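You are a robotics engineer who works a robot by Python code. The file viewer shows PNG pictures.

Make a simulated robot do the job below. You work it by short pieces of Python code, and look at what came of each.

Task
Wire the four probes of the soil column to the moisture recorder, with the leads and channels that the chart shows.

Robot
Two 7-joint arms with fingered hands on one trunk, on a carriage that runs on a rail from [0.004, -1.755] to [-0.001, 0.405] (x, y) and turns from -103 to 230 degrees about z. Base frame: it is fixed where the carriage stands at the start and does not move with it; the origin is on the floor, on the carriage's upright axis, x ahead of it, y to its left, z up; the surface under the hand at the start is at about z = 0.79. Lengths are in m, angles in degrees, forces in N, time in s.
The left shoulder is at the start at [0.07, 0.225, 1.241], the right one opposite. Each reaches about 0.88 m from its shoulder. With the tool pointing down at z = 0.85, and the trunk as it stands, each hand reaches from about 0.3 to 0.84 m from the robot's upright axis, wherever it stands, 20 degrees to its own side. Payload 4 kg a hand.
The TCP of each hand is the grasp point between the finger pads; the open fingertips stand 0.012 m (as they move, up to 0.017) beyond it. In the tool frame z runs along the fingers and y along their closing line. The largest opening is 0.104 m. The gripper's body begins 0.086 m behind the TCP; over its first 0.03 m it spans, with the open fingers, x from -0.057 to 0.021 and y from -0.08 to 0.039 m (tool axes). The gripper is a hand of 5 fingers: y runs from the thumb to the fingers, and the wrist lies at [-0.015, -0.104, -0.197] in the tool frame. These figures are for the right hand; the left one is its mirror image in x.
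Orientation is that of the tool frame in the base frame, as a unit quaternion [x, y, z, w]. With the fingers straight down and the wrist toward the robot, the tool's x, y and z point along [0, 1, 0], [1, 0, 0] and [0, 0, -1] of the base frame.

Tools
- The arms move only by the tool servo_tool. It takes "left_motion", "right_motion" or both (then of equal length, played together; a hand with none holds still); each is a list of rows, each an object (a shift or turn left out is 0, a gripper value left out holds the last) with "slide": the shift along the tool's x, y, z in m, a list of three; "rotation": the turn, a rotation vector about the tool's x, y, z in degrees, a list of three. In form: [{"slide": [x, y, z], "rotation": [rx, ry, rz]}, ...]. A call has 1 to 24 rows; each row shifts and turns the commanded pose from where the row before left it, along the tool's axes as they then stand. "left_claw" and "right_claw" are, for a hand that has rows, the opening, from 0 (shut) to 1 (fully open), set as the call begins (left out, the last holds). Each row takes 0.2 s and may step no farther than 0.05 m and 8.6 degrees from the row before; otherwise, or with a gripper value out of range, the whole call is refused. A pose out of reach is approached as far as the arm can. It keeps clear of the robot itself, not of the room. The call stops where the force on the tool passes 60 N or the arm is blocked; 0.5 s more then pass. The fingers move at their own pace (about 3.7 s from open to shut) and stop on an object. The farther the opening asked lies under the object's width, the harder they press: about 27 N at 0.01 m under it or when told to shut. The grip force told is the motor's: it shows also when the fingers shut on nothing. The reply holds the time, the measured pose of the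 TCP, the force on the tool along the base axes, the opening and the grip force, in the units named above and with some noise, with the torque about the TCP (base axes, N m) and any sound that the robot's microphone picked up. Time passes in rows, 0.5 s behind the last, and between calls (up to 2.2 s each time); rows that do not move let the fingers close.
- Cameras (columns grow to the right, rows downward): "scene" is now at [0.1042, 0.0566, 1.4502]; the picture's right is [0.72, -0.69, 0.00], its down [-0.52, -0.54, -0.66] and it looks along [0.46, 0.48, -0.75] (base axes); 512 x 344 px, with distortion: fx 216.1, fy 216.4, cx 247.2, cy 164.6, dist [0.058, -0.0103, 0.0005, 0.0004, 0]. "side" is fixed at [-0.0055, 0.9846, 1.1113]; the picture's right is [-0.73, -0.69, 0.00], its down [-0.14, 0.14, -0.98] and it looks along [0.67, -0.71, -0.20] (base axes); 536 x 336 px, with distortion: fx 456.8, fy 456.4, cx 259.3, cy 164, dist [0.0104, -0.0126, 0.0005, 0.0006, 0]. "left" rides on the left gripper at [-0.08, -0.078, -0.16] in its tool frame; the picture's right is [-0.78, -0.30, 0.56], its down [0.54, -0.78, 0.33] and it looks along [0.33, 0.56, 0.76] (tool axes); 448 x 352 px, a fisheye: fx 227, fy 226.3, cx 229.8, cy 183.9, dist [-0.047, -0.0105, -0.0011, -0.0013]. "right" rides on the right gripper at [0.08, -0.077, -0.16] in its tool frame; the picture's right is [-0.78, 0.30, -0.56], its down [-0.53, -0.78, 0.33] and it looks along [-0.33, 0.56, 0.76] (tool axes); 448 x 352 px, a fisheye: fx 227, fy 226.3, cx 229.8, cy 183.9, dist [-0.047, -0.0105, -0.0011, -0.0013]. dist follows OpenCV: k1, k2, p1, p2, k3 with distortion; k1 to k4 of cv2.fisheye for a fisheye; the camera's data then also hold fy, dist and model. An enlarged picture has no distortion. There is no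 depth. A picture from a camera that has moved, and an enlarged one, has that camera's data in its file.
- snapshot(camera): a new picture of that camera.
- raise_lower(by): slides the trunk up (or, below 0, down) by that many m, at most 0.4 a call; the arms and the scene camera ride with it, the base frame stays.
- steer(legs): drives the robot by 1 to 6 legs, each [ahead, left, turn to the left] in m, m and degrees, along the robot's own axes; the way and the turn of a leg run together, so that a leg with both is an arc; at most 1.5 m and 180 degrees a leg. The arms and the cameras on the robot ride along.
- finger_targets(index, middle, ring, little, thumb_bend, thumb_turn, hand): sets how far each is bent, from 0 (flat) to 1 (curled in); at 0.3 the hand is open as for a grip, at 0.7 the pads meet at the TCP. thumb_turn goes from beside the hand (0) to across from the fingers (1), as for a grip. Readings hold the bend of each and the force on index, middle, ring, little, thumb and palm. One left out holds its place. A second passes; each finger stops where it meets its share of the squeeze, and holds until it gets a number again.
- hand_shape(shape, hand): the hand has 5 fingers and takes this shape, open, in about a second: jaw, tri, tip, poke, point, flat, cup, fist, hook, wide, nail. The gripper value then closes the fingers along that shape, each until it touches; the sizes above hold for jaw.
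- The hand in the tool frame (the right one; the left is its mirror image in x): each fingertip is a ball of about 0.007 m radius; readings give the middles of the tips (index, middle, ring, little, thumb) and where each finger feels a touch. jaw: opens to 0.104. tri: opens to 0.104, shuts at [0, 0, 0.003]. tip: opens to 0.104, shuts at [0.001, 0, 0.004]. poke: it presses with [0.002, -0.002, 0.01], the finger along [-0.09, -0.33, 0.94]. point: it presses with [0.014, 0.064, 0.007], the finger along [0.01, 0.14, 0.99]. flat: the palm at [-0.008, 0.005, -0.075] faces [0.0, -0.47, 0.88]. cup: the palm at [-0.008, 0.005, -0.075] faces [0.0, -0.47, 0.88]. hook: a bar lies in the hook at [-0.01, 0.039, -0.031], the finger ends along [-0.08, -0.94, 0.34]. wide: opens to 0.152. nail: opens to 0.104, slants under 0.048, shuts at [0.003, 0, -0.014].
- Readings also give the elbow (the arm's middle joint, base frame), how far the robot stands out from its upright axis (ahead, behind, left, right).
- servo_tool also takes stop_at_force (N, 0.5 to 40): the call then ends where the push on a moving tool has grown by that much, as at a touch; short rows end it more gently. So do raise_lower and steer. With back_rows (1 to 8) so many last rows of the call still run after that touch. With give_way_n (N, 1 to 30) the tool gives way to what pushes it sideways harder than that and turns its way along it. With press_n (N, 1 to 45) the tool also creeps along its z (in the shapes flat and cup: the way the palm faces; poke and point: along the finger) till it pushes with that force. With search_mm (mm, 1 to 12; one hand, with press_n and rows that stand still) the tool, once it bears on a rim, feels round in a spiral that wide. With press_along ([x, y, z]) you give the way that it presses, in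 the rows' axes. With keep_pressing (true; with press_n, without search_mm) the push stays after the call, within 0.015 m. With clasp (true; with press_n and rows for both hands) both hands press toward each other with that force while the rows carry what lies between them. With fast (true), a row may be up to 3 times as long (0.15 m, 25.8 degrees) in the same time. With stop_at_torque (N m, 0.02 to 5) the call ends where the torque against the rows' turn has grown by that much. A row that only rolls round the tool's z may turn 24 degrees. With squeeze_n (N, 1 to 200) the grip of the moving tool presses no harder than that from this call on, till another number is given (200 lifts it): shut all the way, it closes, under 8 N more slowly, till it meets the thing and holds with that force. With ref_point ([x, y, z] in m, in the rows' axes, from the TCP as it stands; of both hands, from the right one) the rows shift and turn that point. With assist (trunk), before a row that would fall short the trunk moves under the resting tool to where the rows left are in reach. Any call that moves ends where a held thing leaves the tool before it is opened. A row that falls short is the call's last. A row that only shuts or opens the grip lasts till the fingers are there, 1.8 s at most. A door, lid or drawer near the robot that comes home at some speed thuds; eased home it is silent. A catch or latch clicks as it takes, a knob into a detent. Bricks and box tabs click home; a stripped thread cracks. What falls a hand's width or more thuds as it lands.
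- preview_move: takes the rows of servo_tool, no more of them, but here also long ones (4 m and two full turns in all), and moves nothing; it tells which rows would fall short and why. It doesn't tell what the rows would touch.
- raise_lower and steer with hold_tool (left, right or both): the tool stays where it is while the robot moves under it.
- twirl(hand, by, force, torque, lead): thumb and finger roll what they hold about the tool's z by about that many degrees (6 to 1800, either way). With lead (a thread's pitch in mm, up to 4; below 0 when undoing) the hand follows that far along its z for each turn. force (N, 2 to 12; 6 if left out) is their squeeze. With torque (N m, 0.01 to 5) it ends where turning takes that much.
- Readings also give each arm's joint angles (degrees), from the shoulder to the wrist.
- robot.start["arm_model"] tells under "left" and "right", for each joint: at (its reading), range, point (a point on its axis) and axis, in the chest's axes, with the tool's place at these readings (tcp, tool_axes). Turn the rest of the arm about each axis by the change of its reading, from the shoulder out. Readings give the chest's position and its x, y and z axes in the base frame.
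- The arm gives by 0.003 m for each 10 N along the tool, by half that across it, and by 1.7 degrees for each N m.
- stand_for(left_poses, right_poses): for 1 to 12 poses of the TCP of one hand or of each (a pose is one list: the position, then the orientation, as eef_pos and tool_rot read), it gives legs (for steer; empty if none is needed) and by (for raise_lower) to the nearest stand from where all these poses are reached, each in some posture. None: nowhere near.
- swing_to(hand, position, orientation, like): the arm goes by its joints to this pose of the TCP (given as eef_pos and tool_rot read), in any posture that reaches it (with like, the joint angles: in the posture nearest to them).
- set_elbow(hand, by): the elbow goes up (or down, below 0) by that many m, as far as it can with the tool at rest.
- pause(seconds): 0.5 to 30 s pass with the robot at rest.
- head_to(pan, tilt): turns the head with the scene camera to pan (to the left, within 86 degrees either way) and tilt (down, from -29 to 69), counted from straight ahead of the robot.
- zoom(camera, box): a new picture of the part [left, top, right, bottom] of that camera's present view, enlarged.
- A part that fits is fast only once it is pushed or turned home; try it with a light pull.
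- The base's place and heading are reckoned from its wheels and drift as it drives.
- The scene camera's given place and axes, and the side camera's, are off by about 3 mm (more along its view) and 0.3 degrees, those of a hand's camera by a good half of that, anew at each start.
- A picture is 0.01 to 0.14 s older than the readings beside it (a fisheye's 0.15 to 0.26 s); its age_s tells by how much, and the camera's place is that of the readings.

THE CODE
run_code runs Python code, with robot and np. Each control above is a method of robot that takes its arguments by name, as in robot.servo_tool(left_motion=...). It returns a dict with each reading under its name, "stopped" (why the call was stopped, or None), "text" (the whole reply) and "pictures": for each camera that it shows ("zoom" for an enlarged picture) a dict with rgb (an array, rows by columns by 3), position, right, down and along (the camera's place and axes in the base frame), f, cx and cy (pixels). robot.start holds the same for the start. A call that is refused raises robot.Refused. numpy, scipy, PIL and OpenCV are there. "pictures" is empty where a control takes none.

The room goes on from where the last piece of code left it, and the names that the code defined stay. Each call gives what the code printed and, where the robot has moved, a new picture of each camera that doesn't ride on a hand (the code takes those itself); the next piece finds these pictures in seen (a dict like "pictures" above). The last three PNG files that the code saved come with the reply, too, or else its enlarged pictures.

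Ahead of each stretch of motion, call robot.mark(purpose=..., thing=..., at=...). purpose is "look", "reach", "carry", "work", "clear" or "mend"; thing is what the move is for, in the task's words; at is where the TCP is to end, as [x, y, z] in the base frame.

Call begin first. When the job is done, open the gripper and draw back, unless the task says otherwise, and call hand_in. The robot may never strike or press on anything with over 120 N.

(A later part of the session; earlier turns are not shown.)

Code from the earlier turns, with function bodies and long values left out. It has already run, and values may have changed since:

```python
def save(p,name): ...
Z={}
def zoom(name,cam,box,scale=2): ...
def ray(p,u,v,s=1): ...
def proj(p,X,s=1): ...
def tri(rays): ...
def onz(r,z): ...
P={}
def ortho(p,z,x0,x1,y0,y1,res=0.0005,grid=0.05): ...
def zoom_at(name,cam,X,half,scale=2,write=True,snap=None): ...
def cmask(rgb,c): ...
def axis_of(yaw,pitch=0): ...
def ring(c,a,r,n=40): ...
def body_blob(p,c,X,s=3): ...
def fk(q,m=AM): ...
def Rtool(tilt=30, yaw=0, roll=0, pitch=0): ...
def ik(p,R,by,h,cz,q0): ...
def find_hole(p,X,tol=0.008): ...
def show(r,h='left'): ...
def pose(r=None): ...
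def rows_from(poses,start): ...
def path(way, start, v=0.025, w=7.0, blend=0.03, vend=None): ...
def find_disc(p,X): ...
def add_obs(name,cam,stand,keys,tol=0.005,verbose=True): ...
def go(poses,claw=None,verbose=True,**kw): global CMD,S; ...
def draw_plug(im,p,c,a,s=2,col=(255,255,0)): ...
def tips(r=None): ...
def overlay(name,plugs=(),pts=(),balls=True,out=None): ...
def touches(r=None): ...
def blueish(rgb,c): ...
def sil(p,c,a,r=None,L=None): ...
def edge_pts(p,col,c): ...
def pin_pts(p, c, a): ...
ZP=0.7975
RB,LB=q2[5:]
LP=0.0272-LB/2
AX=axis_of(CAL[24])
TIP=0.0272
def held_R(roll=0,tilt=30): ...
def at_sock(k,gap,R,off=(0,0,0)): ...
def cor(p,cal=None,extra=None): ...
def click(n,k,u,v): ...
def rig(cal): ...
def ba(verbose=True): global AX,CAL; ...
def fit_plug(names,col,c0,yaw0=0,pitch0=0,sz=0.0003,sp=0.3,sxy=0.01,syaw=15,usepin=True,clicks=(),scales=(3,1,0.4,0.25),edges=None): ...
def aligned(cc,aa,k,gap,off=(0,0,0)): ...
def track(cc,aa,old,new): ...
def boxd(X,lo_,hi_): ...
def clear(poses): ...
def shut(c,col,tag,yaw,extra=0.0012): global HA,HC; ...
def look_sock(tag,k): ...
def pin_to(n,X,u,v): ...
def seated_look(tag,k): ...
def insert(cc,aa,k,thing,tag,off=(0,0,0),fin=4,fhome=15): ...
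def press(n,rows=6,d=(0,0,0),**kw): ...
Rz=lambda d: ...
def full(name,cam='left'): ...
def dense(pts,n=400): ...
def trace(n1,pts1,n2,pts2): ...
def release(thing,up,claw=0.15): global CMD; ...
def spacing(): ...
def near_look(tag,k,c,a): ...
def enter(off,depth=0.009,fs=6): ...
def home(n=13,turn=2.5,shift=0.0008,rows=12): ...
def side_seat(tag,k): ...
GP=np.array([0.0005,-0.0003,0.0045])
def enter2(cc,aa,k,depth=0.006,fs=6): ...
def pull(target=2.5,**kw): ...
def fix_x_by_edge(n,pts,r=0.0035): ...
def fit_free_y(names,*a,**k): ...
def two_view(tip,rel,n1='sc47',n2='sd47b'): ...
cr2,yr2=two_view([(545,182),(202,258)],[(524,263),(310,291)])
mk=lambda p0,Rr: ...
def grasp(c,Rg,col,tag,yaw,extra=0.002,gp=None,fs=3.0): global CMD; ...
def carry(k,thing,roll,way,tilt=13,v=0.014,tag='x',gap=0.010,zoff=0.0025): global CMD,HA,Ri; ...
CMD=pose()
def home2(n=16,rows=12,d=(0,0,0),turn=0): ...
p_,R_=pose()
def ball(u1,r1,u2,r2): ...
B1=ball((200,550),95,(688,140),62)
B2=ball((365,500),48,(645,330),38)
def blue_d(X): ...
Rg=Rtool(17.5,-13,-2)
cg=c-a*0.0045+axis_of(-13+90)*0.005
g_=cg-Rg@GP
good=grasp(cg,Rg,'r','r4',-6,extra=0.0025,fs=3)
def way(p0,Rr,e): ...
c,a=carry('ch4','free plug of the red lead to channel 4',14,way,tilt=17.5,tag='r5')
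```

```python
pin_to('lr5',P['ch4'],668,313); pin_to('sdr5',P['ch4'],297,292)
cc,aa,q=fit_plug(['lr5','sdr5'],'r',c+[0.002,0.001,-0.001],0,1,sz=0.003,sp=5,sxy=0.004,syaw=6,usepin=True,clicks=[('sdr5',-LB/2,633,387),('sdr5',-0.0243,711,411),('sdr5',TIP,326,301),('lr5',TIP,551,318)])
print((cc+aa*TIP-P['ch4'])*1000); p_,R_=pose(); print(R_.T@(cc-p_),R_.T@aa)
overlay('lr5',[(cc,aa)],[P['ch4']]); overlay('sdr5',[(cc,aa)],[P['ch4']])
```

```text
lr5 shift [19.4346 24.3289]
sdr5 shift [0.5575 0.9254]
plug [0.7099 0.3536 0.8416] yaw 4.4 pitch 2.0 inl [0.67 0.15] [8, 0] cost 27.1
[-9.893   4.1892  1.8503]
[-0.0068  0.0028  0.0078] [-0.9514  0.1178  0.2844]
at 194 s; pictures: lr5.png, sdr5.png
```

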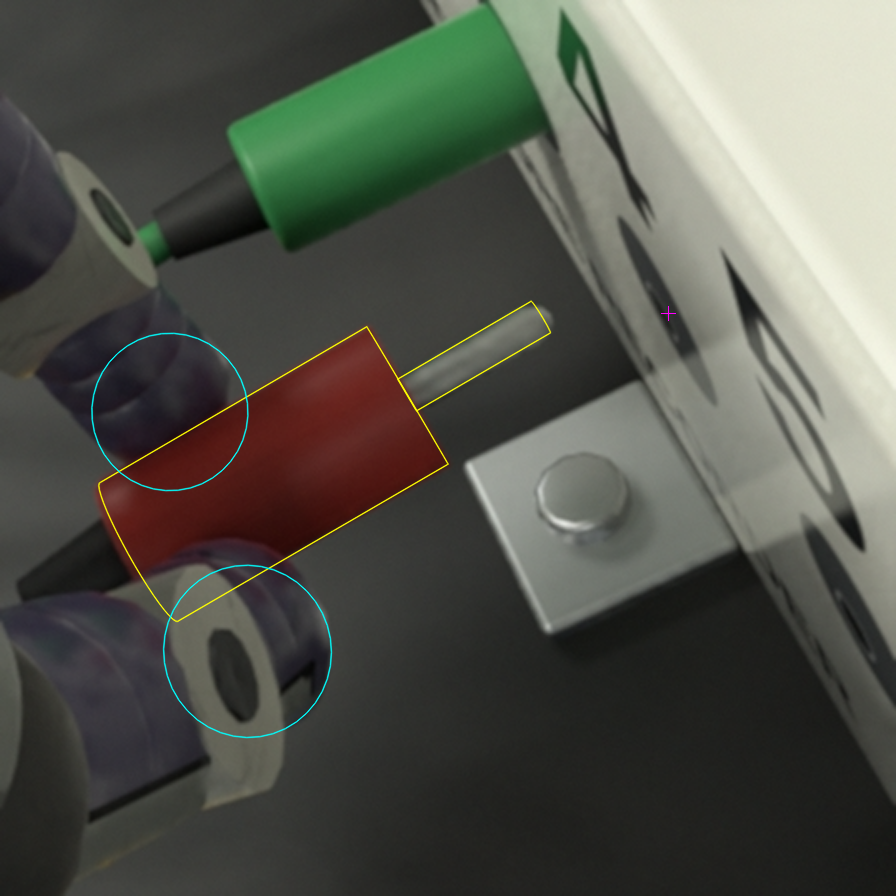

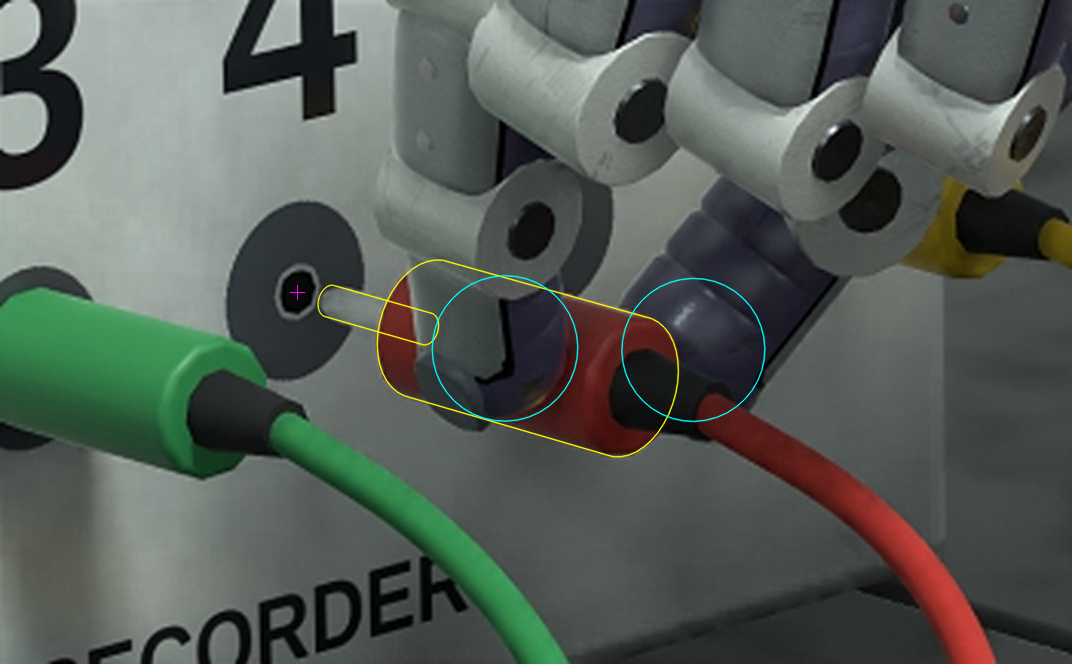

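```python
robot.mark(purpose='work',thing='red plug into channel 4',at=aligned(cc,aa,'ch4',-LP)[0].tolist())
old=CMD; e=aligned(cc,aa,'ch4',0.003); pb=pose()
go(path([e],CMD,v=0.004,w=3,blend=0.002),squeeze_n=200); c,a=track(cc,aa,pb,pose()); near_look('r6','ch4',c,a)
print((c+a*TIP-P['ch4'])*1000)
```

```text
t 195.1 stopped None pos [0.7087, 0.3473, 0.8469] F [-0.6, -0.6, -0.4] T [-0.02, -0.01, 0.01] w 0.0086 gf 12.0 ff [10.4, 0.0, 0.0, 0.1, 10.8, 0.0]
 bend [0.67, 1.0, 1.0, 1.0, 0.66, 1.0] tips [[-0.0012, 0.0099, 0.0038], [0.008, -0.0025, -0.0583], [0.0245, -0.0039, -0.0654], [0.0373, -0.0061, -0.0694], [0.0001, -0.0119, 0.0018]]
 q [26.5, 7.4, 3.3, 76.3, -48.8, -102.2, 101.0] elbow [0.3455, 0.3501, 0.9486] chest [-0.0007, 0.2502, 1.2407]
  left_touch [[-0.0003, 0.0065, 0.0052], None, None, None, [0.001, -0.0075, 0.0042]]
  left joints allow a turn about the tool's z of [310.0, -90.0]
 err mm [-1.7 -2.4  2.5] deg [-0.09  0.03 -0.22]
[-2.0287 -0.9142  1.2976]
at 195 s; pictures: scene, side, lr6.png, sdr6.png
```

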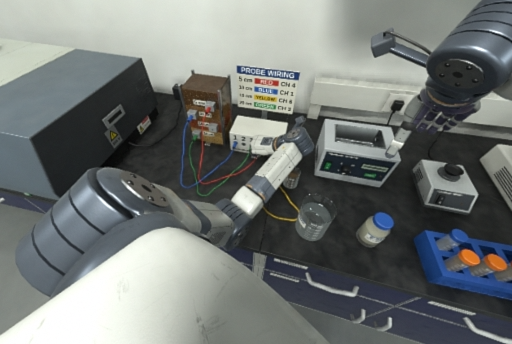

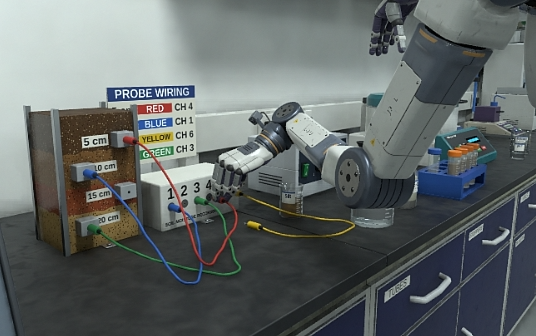

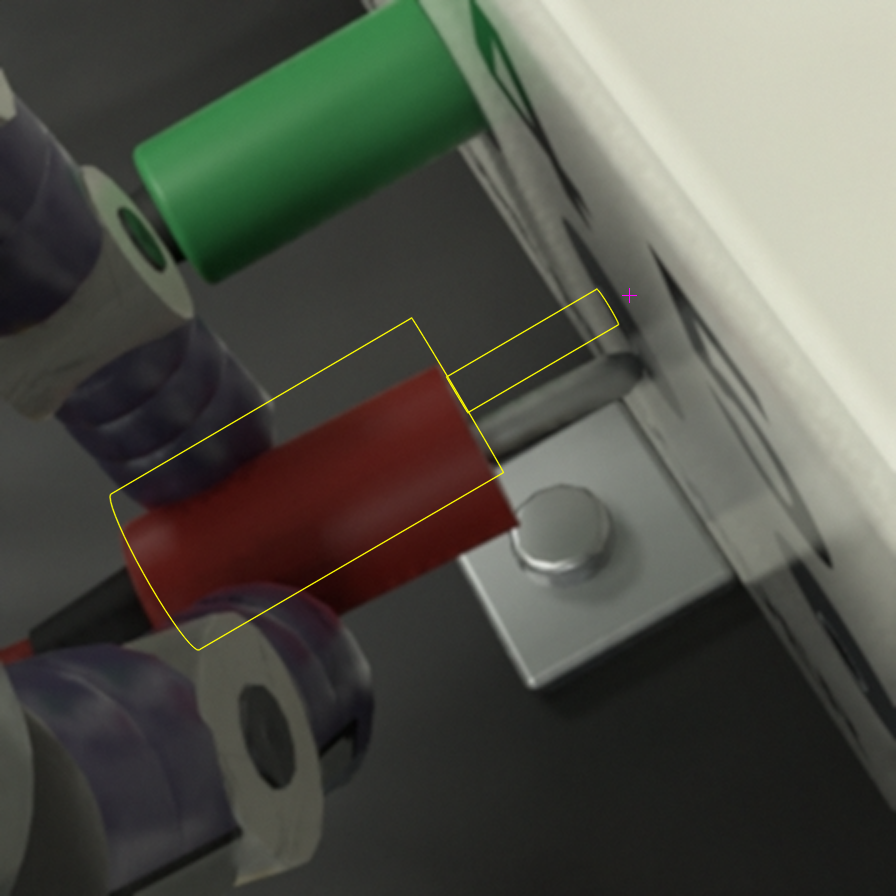

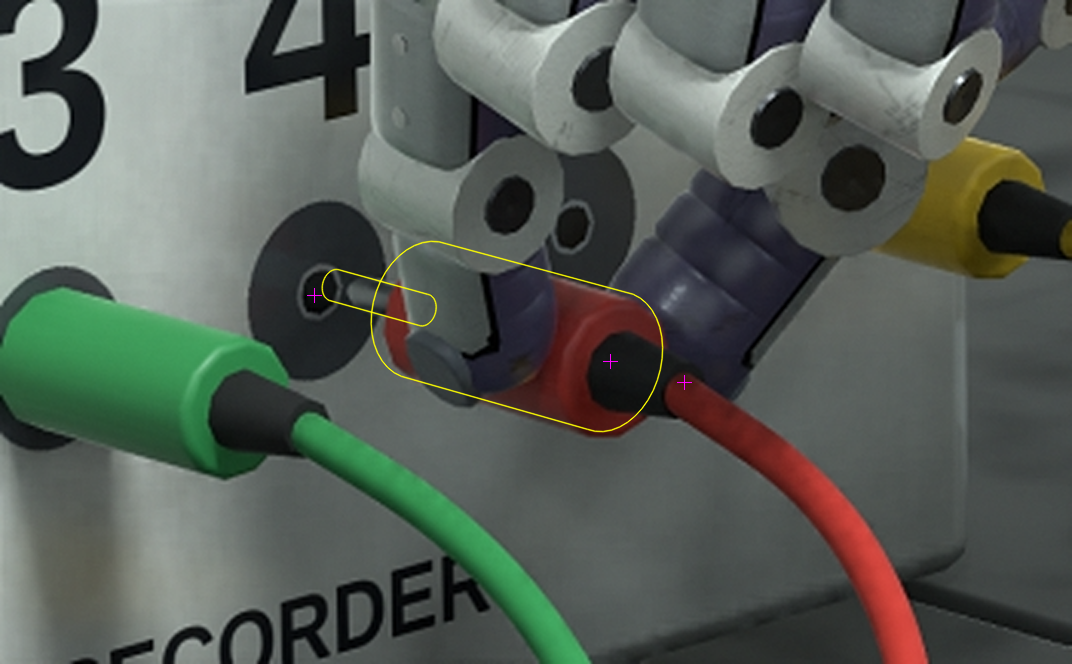

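```python
pin_to('lr6',P['ch4'],625,317); pin_to('sdr6',P['ch4'],319,292)
cc,aa,q=fit_plug(['lr6','sdr6'],'r',c+[0.0,-0.001,-0.001],-3,1,sz=0.003,sp=5,sxy=0.004,syaw=6,usepin=True,clicks=[('sdr6',-LB/2,610,369),('sdr6',-0.0243,682,395),('sdr6',TIP,350,289),('lr6',TIP,641,364)])
print((cc+aa*TIP-P['ch4'])*1000); p_,R_=pose(); print(R_.T@(cc-p_),R_.T@aa)
overlay('lr6',[(cc,aa)],[P['ch4']]); overlay('sdr6',[(cc,aa)],[P['ch4']])
```

```text
lr6 shift [-3.9434 21.7388]
sdr6 shift [ 4.9575 -3.2746]
plug [0.7192 0.3479 0.8396] yaw -5.5 pitch -1.7 inl [0.03 0.17] [2, 0] cost 196.9
[-0.664  -6.2298 -1.8254]
[-0.008   0.      0.0099] [-0.9569  0.0103  0.2901]
at 195 s; pictures: lr6.png, sdr6.png
```

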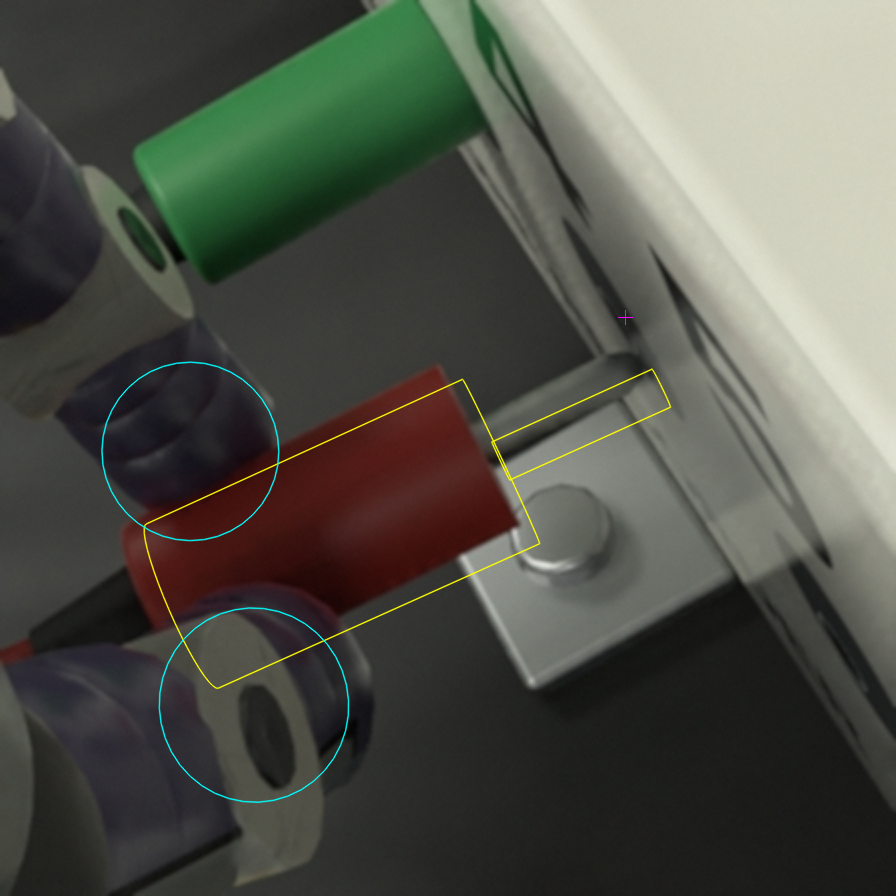

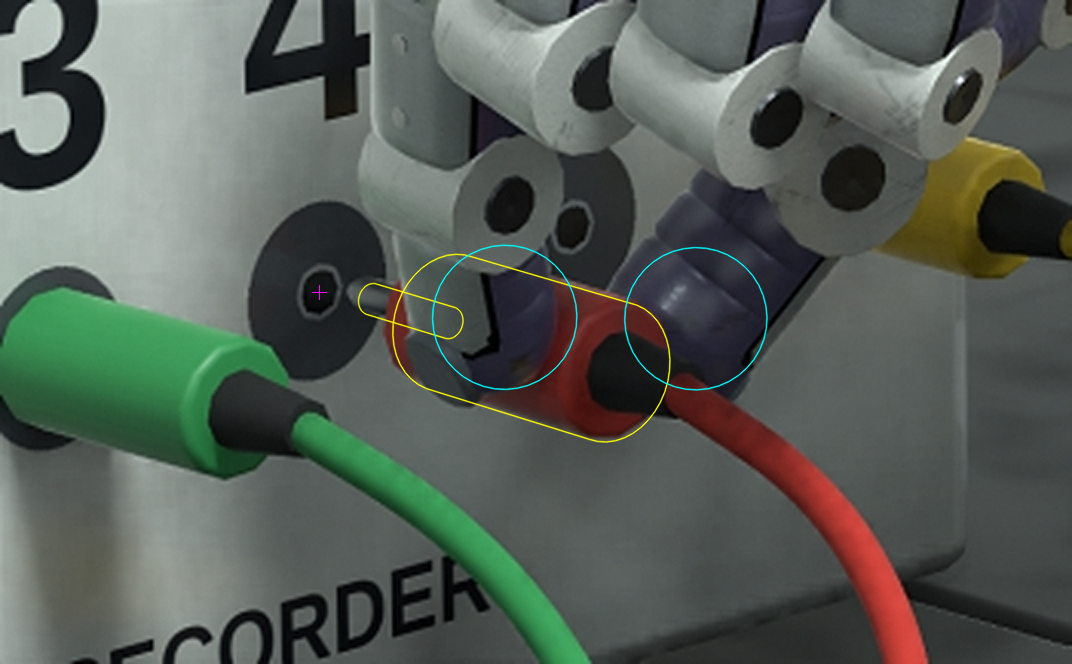

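```python
cc,aa,q=fit_plug(['lr6','sdr6'],'r',c+[0.0,-0.001,-0.001],-4,0,sz=0.003,sp=5,sxy=0.004,syaw=6,usepin=False,clicks=[('sdr6',-LB/2,610,369),('sdr6',-0.0243,682,395),('sdr6',TIP,352,290),('lr6',TIP,640,364)],
 edges={'lr6':[(135,521),(290,437),(436,368),(455,392),(516,520),(350,607),(430,568),(121,545),(140,597)],'sdr6':[(570,284),(635,303),(500,405),(600,435),(386,315),(660,350)]})
print((cc+aa*TIP-P['ch4'])*1000); p_,R_=pose(); print(R_.T@(cc-p_),R_.T@aa)
overlay('lr6',[(cc,aa)],[P['ch4']]); overlay('sdr6',[(cc,aa)],[P['ch4']])
```

```text
plug [0.7182 0.3492 0.8406] yaw -3.8 pitch 0.1 inl [0.67 0.67] [0, 0] cost 65.0
[-1.5676 -4.0556 -0.0244]
[-0.0071  0.0014  0.009 ] [-0.9624  0.0478  0.2675]
at 195 s; pictures: lr6.png, sdr6.png
```

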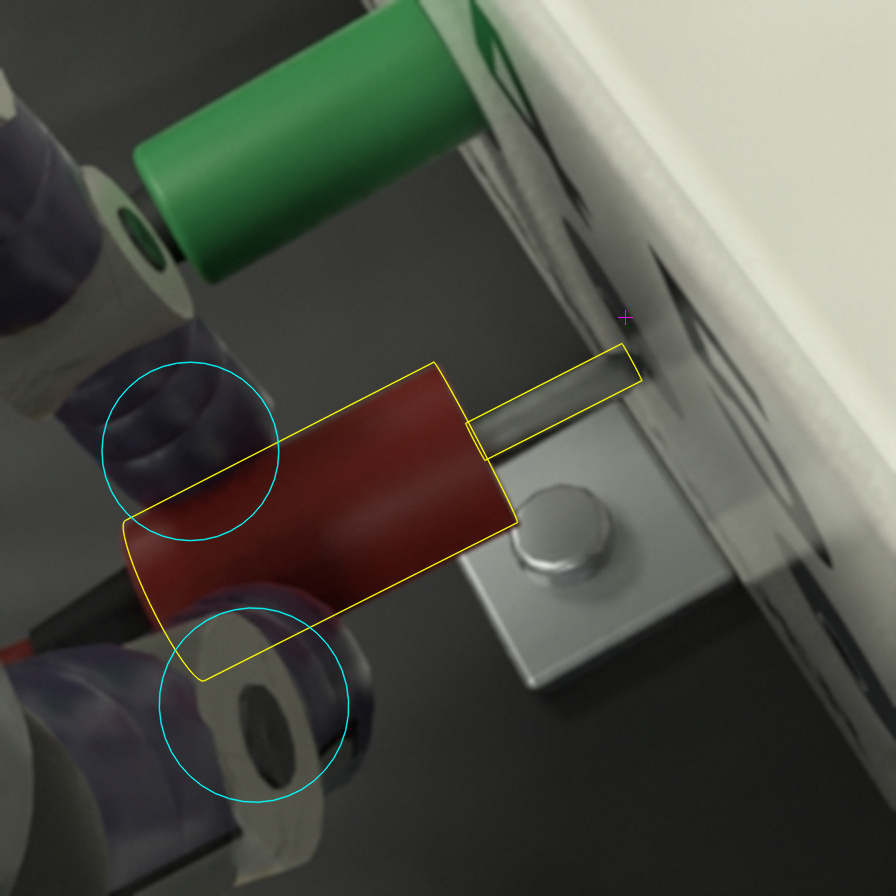

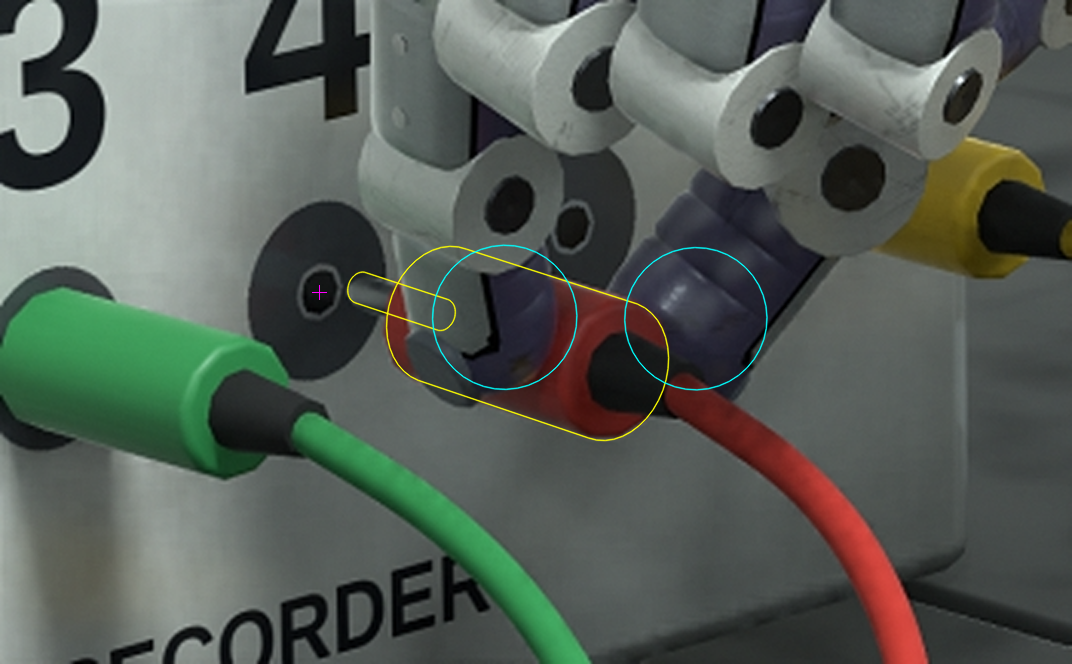

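```python
ok=enter2(cc,aa,'ch4',depth=0.009,fs=5)
print(ok,touches())
near_look('r7','ch4',P['ch4']-AX*(LB/2+0.005),AX)
```

```text
t 196.9 stopped None pos [0.7168, 0.3499, 0.8463] F [-2.6, 0.3, 0.4] T [-0.03, 0.04, 0.0] w 0.0076 gf 26.8 ff [18.0, 0.0, 0.1, 0.1, 18.1, 0.0]
 bend [0.67, 1.0, 1.0, 1.0, 0.66, 1.0] tips [[-0.0012, 0.0099, 0.0038], [0.008, -0.0025, -0.0583], [0.0245, -0.0039, -0.0654], [0.0373, -0.0061, -0.0694], [0.0005, -0.0113, 0.0029]]
 q [30.0, 7.1, 4.5, 70.7, -50.0, -103.3, 104.4] elbow [0.3586, 0.3407, 0.9588] chest [-0.0018, 0.2516, 1.2412]
  left_touch [[-0.0011, 0.0063, 0.0054], None, None, None, [0.0008, -0.0073, 0.0044]]
  left joints allow a turn about the tool's z of [310.0, -80.0]
 err mm [-4.3 -1.3  1.8] deg [-0.13 -0.15  0.18]
moved [ 8.1  2.6 -0.6]
True [array([0.7195, 0.3571, 0.843 ]), array([0.717 , 0.3439, 0.8402])]
at 197 s; pictures: scene, side, lr7.png, sdr7.png
```

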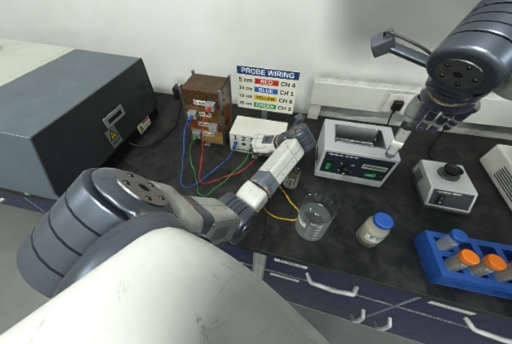

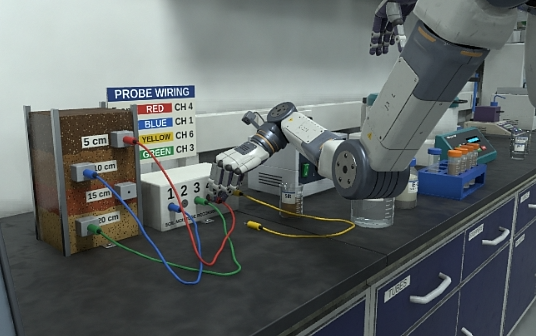

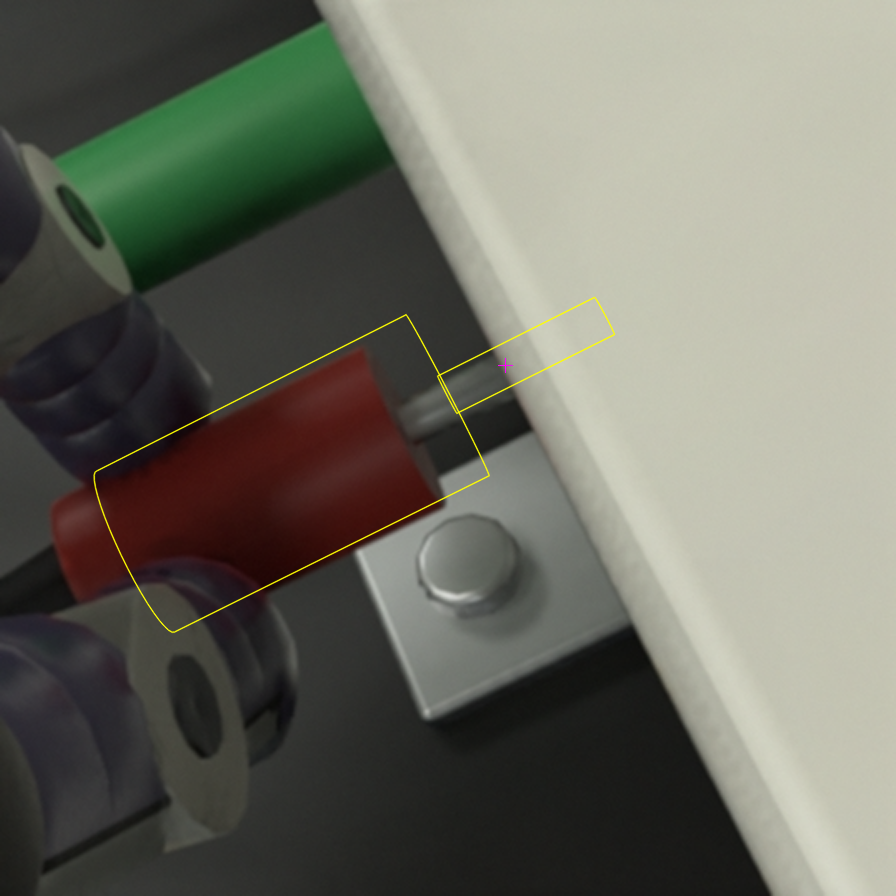

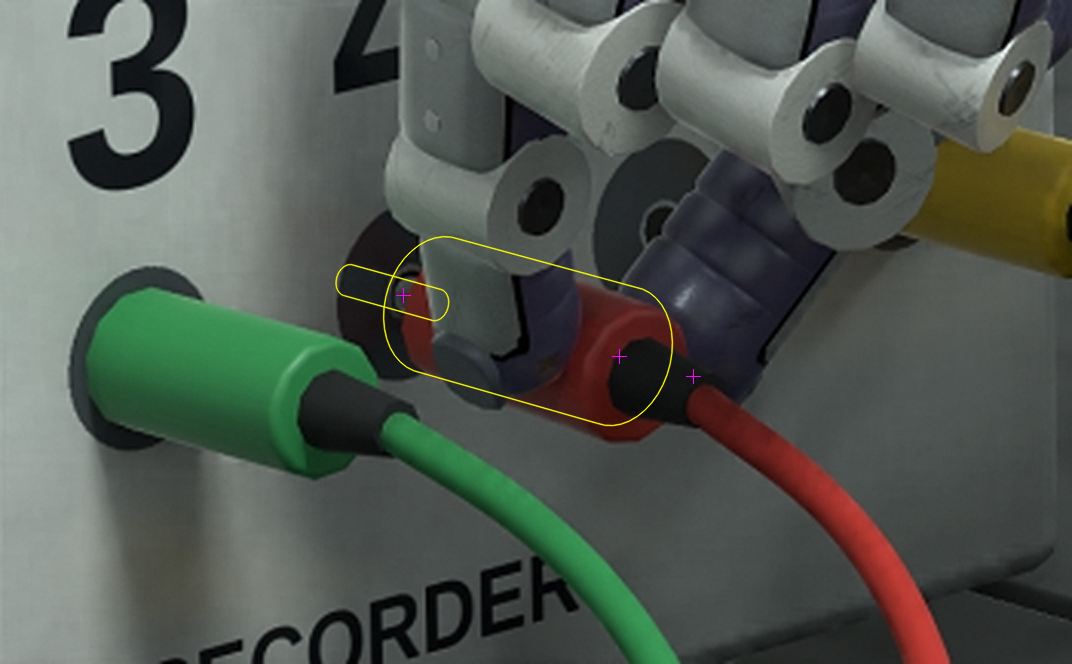

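```python
home2(10,8,(0,-0.0004,-0.0006),turn=3)
print(touches())
near_look('r8','ch4',P['ch4']-AX*(LB/2+0.005),AX)
```

```text
t 198.6 stopped None pos [0.7202, 0.3506, 0.8459] F [-8.4, -0.1, 2.5] T [0.01, 0.06, 0.01] w 0.0063 gf 27.0 ff [24.4, 0.0, 0.0, 0.1, 25.0, 0.0]
 bend [0.67, 1.0, 1.0, 1.0, 0.66, 1.0] tips [[-0.0012, 0.0099, 0.0038], [0.008, -0.0025, -0.0583], [0.0245, -0.0039, -0.0654], [0.0374, -0.0056, -0.0703], [0.0017, -0.0103, 0.0017]]
 q [32.3, 6.9, 5.2, 66.9, -50.7, -104.4, 106.6] elbow [0.3675, 0.3348, 0.9694] chest [-0.0028, 0.25, 1.2409]
  left_mean force [-7.99, -0.18, 2.15]
  left_touch [[-0.0003, 0.007, 0.0048], None, None, None, [0.0019, -0.0057, 0.0026]]
  right_mean force [0.34, -0.13, -0.45]
  left joints allow a turn about the tool's z of [310.0, -80.0]
 err mm [-0.9 -0.2  2. ] deg [-0.14  0.21  0.02]
moved [ 3.4  0.7 -0.4]
[array([0.7216, 0.3585, 0.8431]), array([0.7191, 0.3458, 0.8416])]
at 199 s; pictures: scene, side, lr8.png, sdr8.png
```

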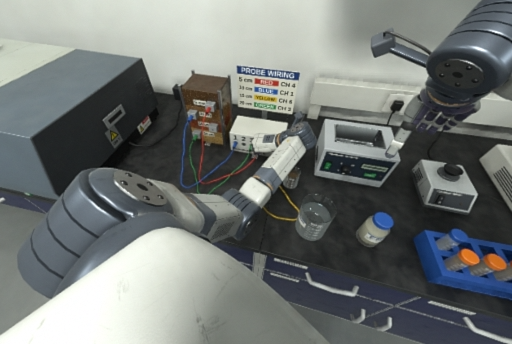

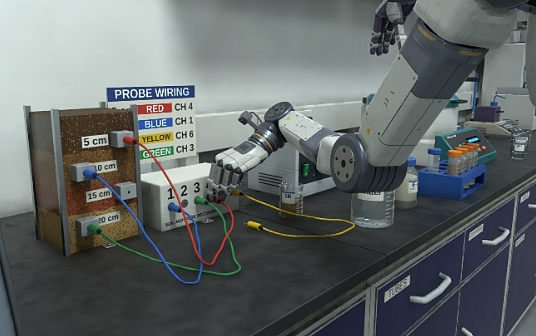

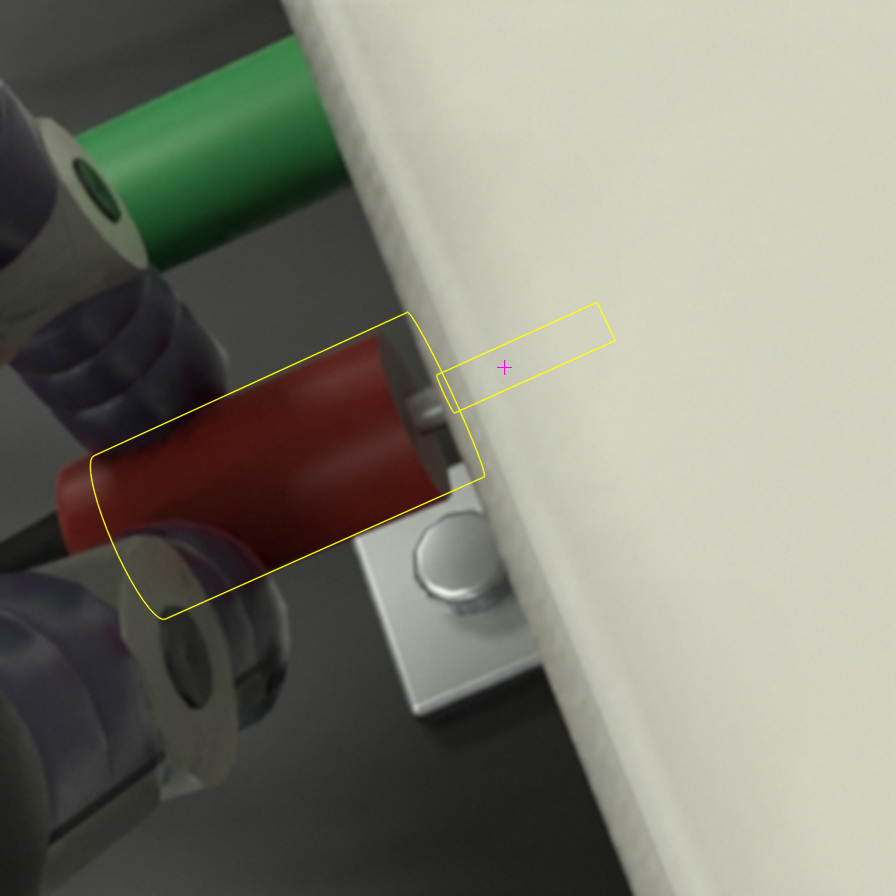

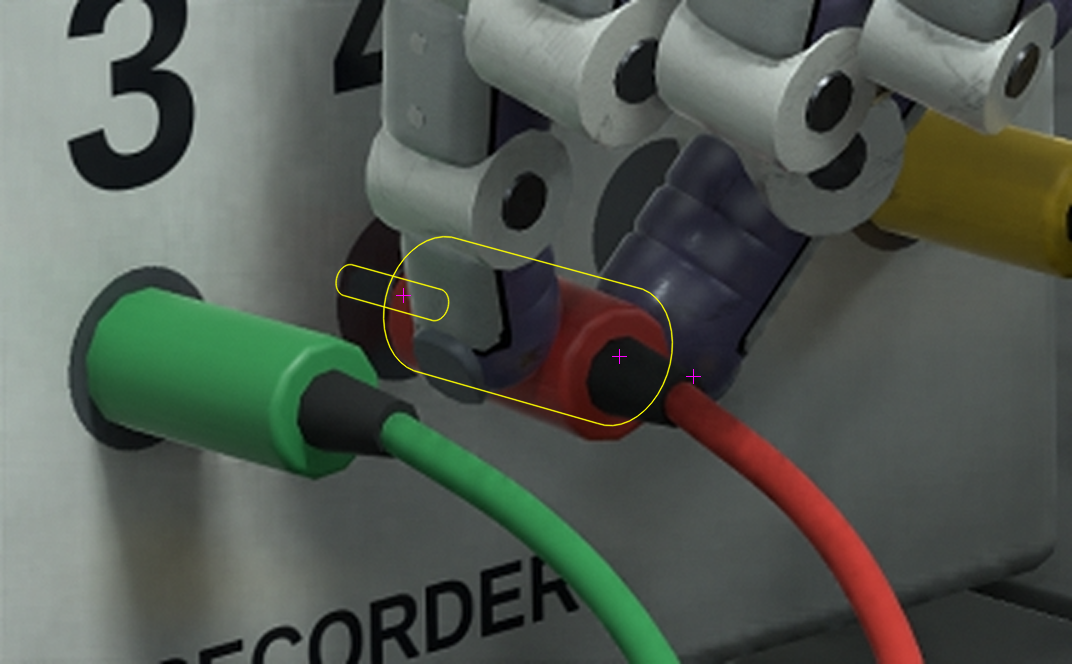

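```python
home2(15,8,(0,-0.0012,0.0013),turn=2)
print(touches())
near_look('r9','ch4',P['ch4']-AX*(LB/2),AX)
```

```text
t 200.4 stopped None pos [0.7257, 0.3475, 0.846] F [-8.7, 0.1, 1.3] T [0.02, -0.03, -0.01] w 0.0062 gf 27.1 ff [24.2, 0.0, 0.0, 0.1, 23.9, 0.0]
 bend [0.67, 1.0, 1.0, 1.0, 0.66, 1.0] tips [[-0.0012, 0.0099, 0.0038], [0.008, -0.0025, -0.0583], [0.0245, -0.0039, -0.0654], [0.0374, -0.0056, -0.0703], [0.0016, -0.0101, 0.0019]]
 q [34.6, 6.7, 5.7, 63.4, -51.0, -104.8, 108.6] elbow [0.3761, 0.3283, 0.9742] chest [-0.0025, 0.25, 1.2409]
  left_mean force [-10.81, 0.61, 1.13]
  left_touch [[-0.0004, 0.0075, 0.0052], None, None, None, [0.001, -0.006, 0.0046]]
  right_mean force [0.01, -0.02, 0.04]
  left joints allow a turn about the tool's z of [300.0, -70.0]
  heard snap
 err mm [ 5.5 -1.9 -1.2] deg [-0.16 -0.04  0.19]
moved [ 5.5 -3.1  0.1]
[array([0.727, 0.356, 0.843]), array([0.7261, 0.3428, 0.84  ])]
at 200 s; pictures: scene, side, lr9.png, sdr9.png
```

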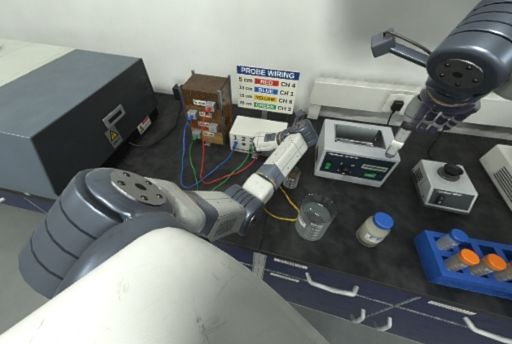

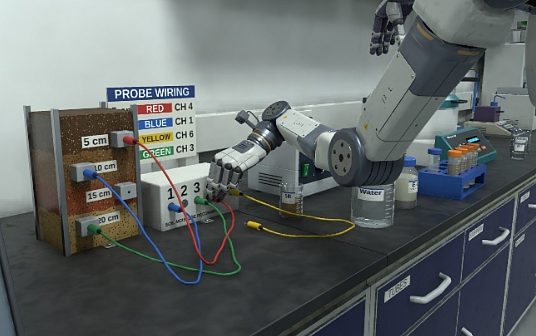

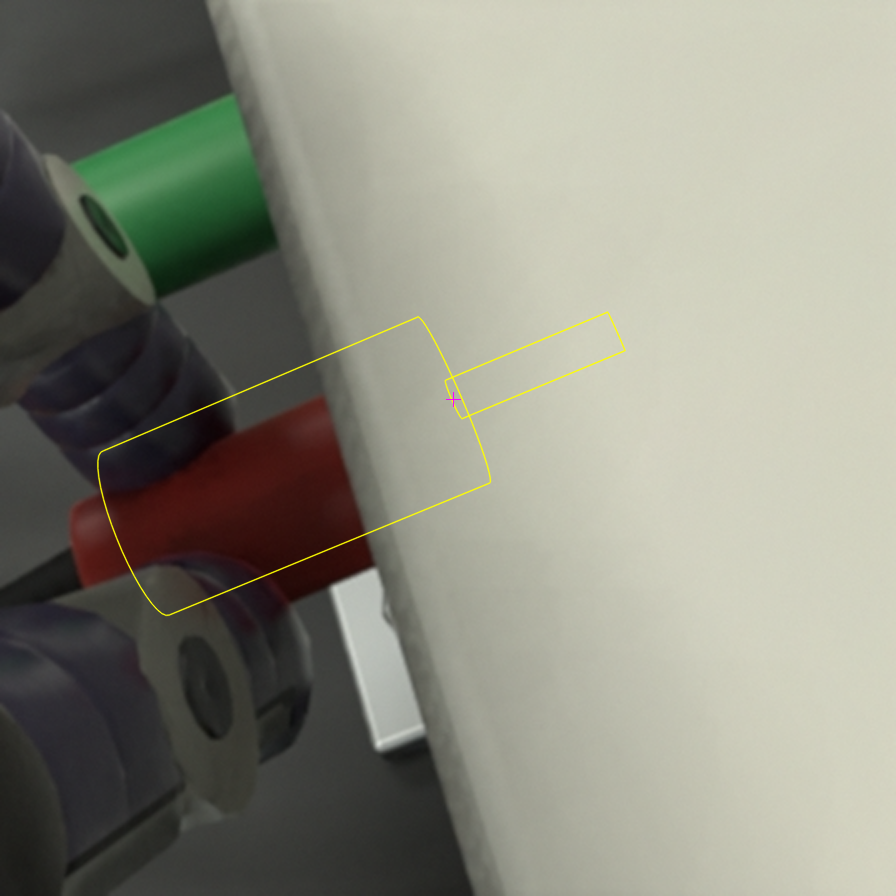

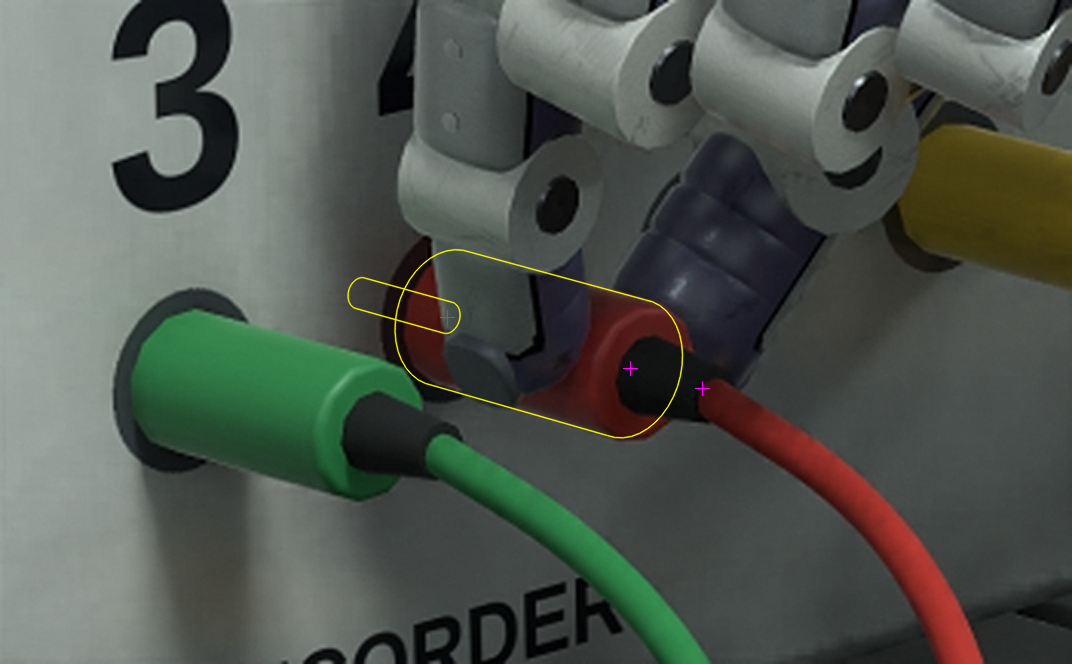

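```python
home2(14,5,(0,0.0003,0.0003))
side_seat('r10','ch4')
pull(4.5,squeeze_n=18)
print(touches())
side_seat('r11','ch4')
```

```text
t 201.7 stopped None pos [0.7262, 0.348, 0.847] F [-13.6, -0.4, -0.4] T [-0.05, 0.06, 0.05] w 0.0058 gf 27.2 ff [23.5, 0.0, 0.0, 0.0, 23.8, 0.1]
 bend [0.67, 1.0, 1.0, 1.0, 0.66, 1.0] tips [[-0.0012, 0.0099, 0.0038], [0.008, -0.0025, -0.0583], [0.0245, -0.0039, -0.0654], [0.0374, -0.0056, -0.0703], [0.0016, -0.0101, 0.0019]]
 q [35.1, 6.9, 5.8, 62.6, -50.9, -104.7, 108.6] elbow [0.378, 0.327, 0.9758] chest [-0.0032, 0.25, 1.2409]
  left_touch [[0.0, 0.008, 0.0054], None, None, None, [0.0009, -0.0053, 0.0025]]
  left joints allow a turn about the tool's z of [300.0, -70.0]
 err mm [0.5 0.2 0.7] deg [0.11 0.23 0.04]
moved [0.5 0.5 1. ]
t 202.8 stopped None pos [0.7224, 0.3483, 0.8471] F [0.6, 0.0, -0.4] T [0.0, 0.01, -0.05] w 0.0066 gf 18.6 ff [15.5, 0.0, 0.0, 0.1, 15.1, 0.0]
 bend [0.68, 1.0, 1.0, 1.0, 0.66, 1.0] tips [[-0.0029, 0.0098, 0.0038], [0.008, -0.0025, -0.0583], [0.0245, -0.0039, -0.0654], [0.0374, -0.0056, -0.0703], [-0.0033, -0.0111, 0.0028]]
 q [33.6, 6.6, 5.6, 65.3, -51.2, -105.1, 107.9] elbow [0.3706, 0.3289, 0.9709] chest [-0.0007, 0.2494, 1.2395]
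  left_mean force [0.88, -0.25, 0.29]
  left_touch [[-0.0015, 0.0058, 0.0047], None, None, None, [-0.0038, -0.0073, 0.0047]]
  right_mean force [-0.01, -0.24, -0.08]
  left joints allow a turn about the tool's z of [310.0, -70.0]
 err mm [6.5 0.4 0.1] deg [-0.08 -0.31 -0.28]
moved [-3.8  0.3  0.1]
[array([0.7247, 0.355 , 0.8444]), array([0.7276, 0.3423, 0.8419])]
at 203 s; pictures: scene, side, sdr10.png, sdr11.png
```

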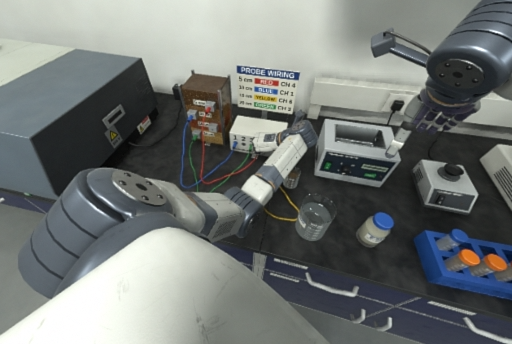

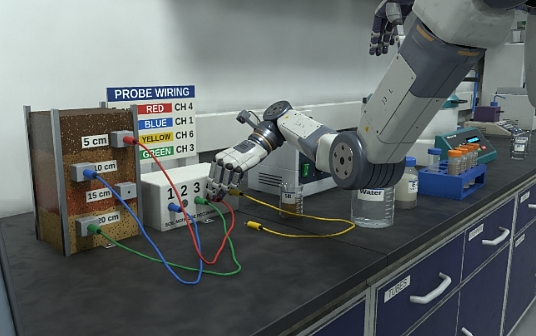

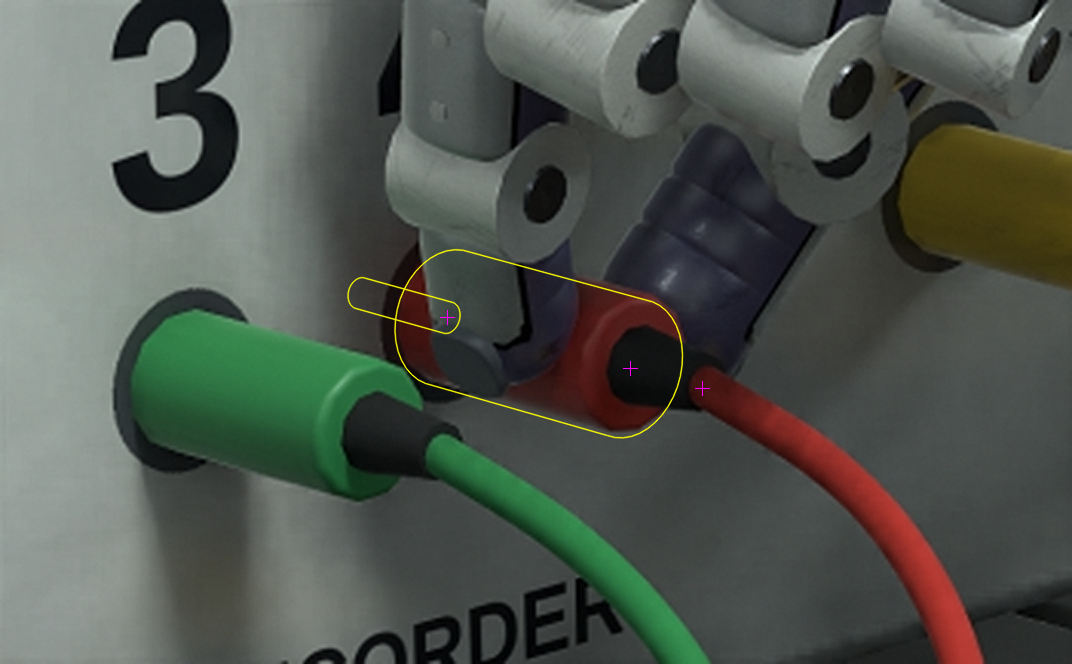

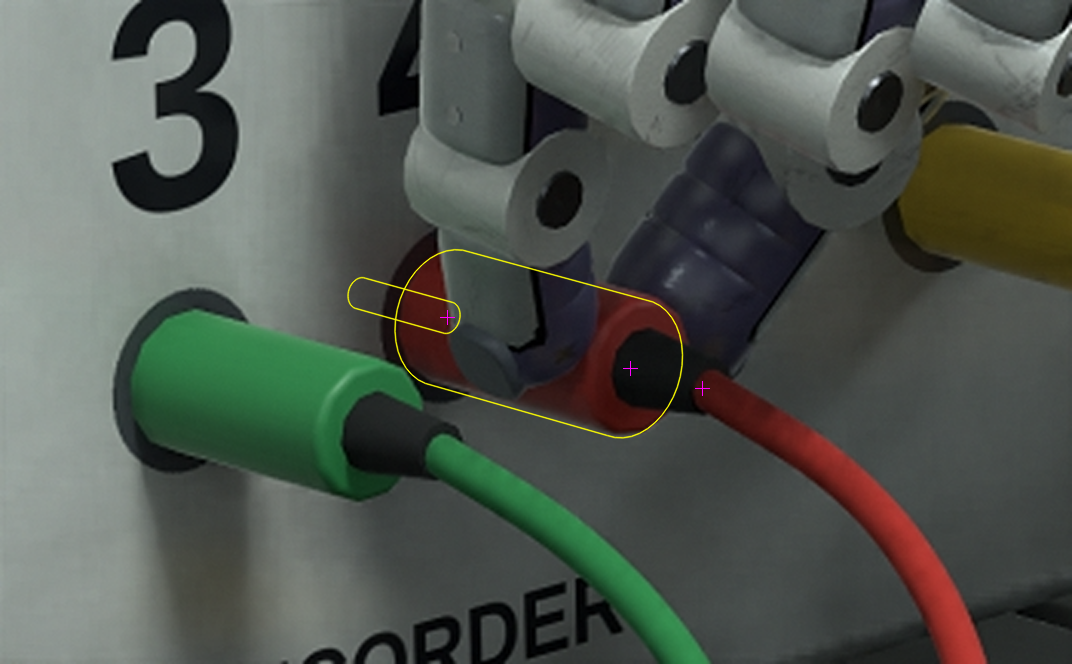

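```python
st=pose()[0]; go([(CMD[0]-AX*0.0022*f,CMD[1]) for f in (0.7,1,1,1)]); print((pose()[0]-st)*1000)
side_seat('r12','ch4')
cy=np.array([0.625,0.33,ZP])
zoom_at('sdy1','side',cy,26); overlay('sdy1',[(cy,axis_of(5))],[cy-axis_of(5)*0.0243],balls=False)
zoom('sdy1w','side',[70,110,410,320])['cam']='side'
```

```text
t 204.0 stopped None pos [0.7191, 0.3477, 0.8509] F [0.1, -1.9, 6.0] T [-0.05, 0.0, 0.01] w 0.0059 gf 4.4 ff [0.1, 0.0, 0.1, 0.0, 0.0, 0.0]
 bend [0.71, 1.0, 1.0, 1.0, 0.68, 1.0] tips [[-0.0018, 0.0034, 0.003], [0.0074, -0.0025, -0.0584], [0.0248, -0.0045, -0.0643], [0.036, -0.0055, -0.0699], [-0.0045, -0.0064, 0.0014]]
 q [33.2, 6.5, 5.6, 66.5, -51.4, -105.6, 107.6] elbow [0.3691, 0.3317, 0.9724] chest [-0.0004, 0.2505, 1.2411]
  left_mean force [1.33, -1.21, 4.5]
  right_mean force [0.33, -0.05, 0.1]
  left joints allow a turn about the tool's z of [310.0, -80.0]
 err mm [ 5.4 -0.2  3.9] deg [ 0.05 -0.66 -0.31]
[-3.3 -0.6  3.8]
at 204 s; pictures: scene, side, sdr12.png, sdy1.png, sdy1w.png
```

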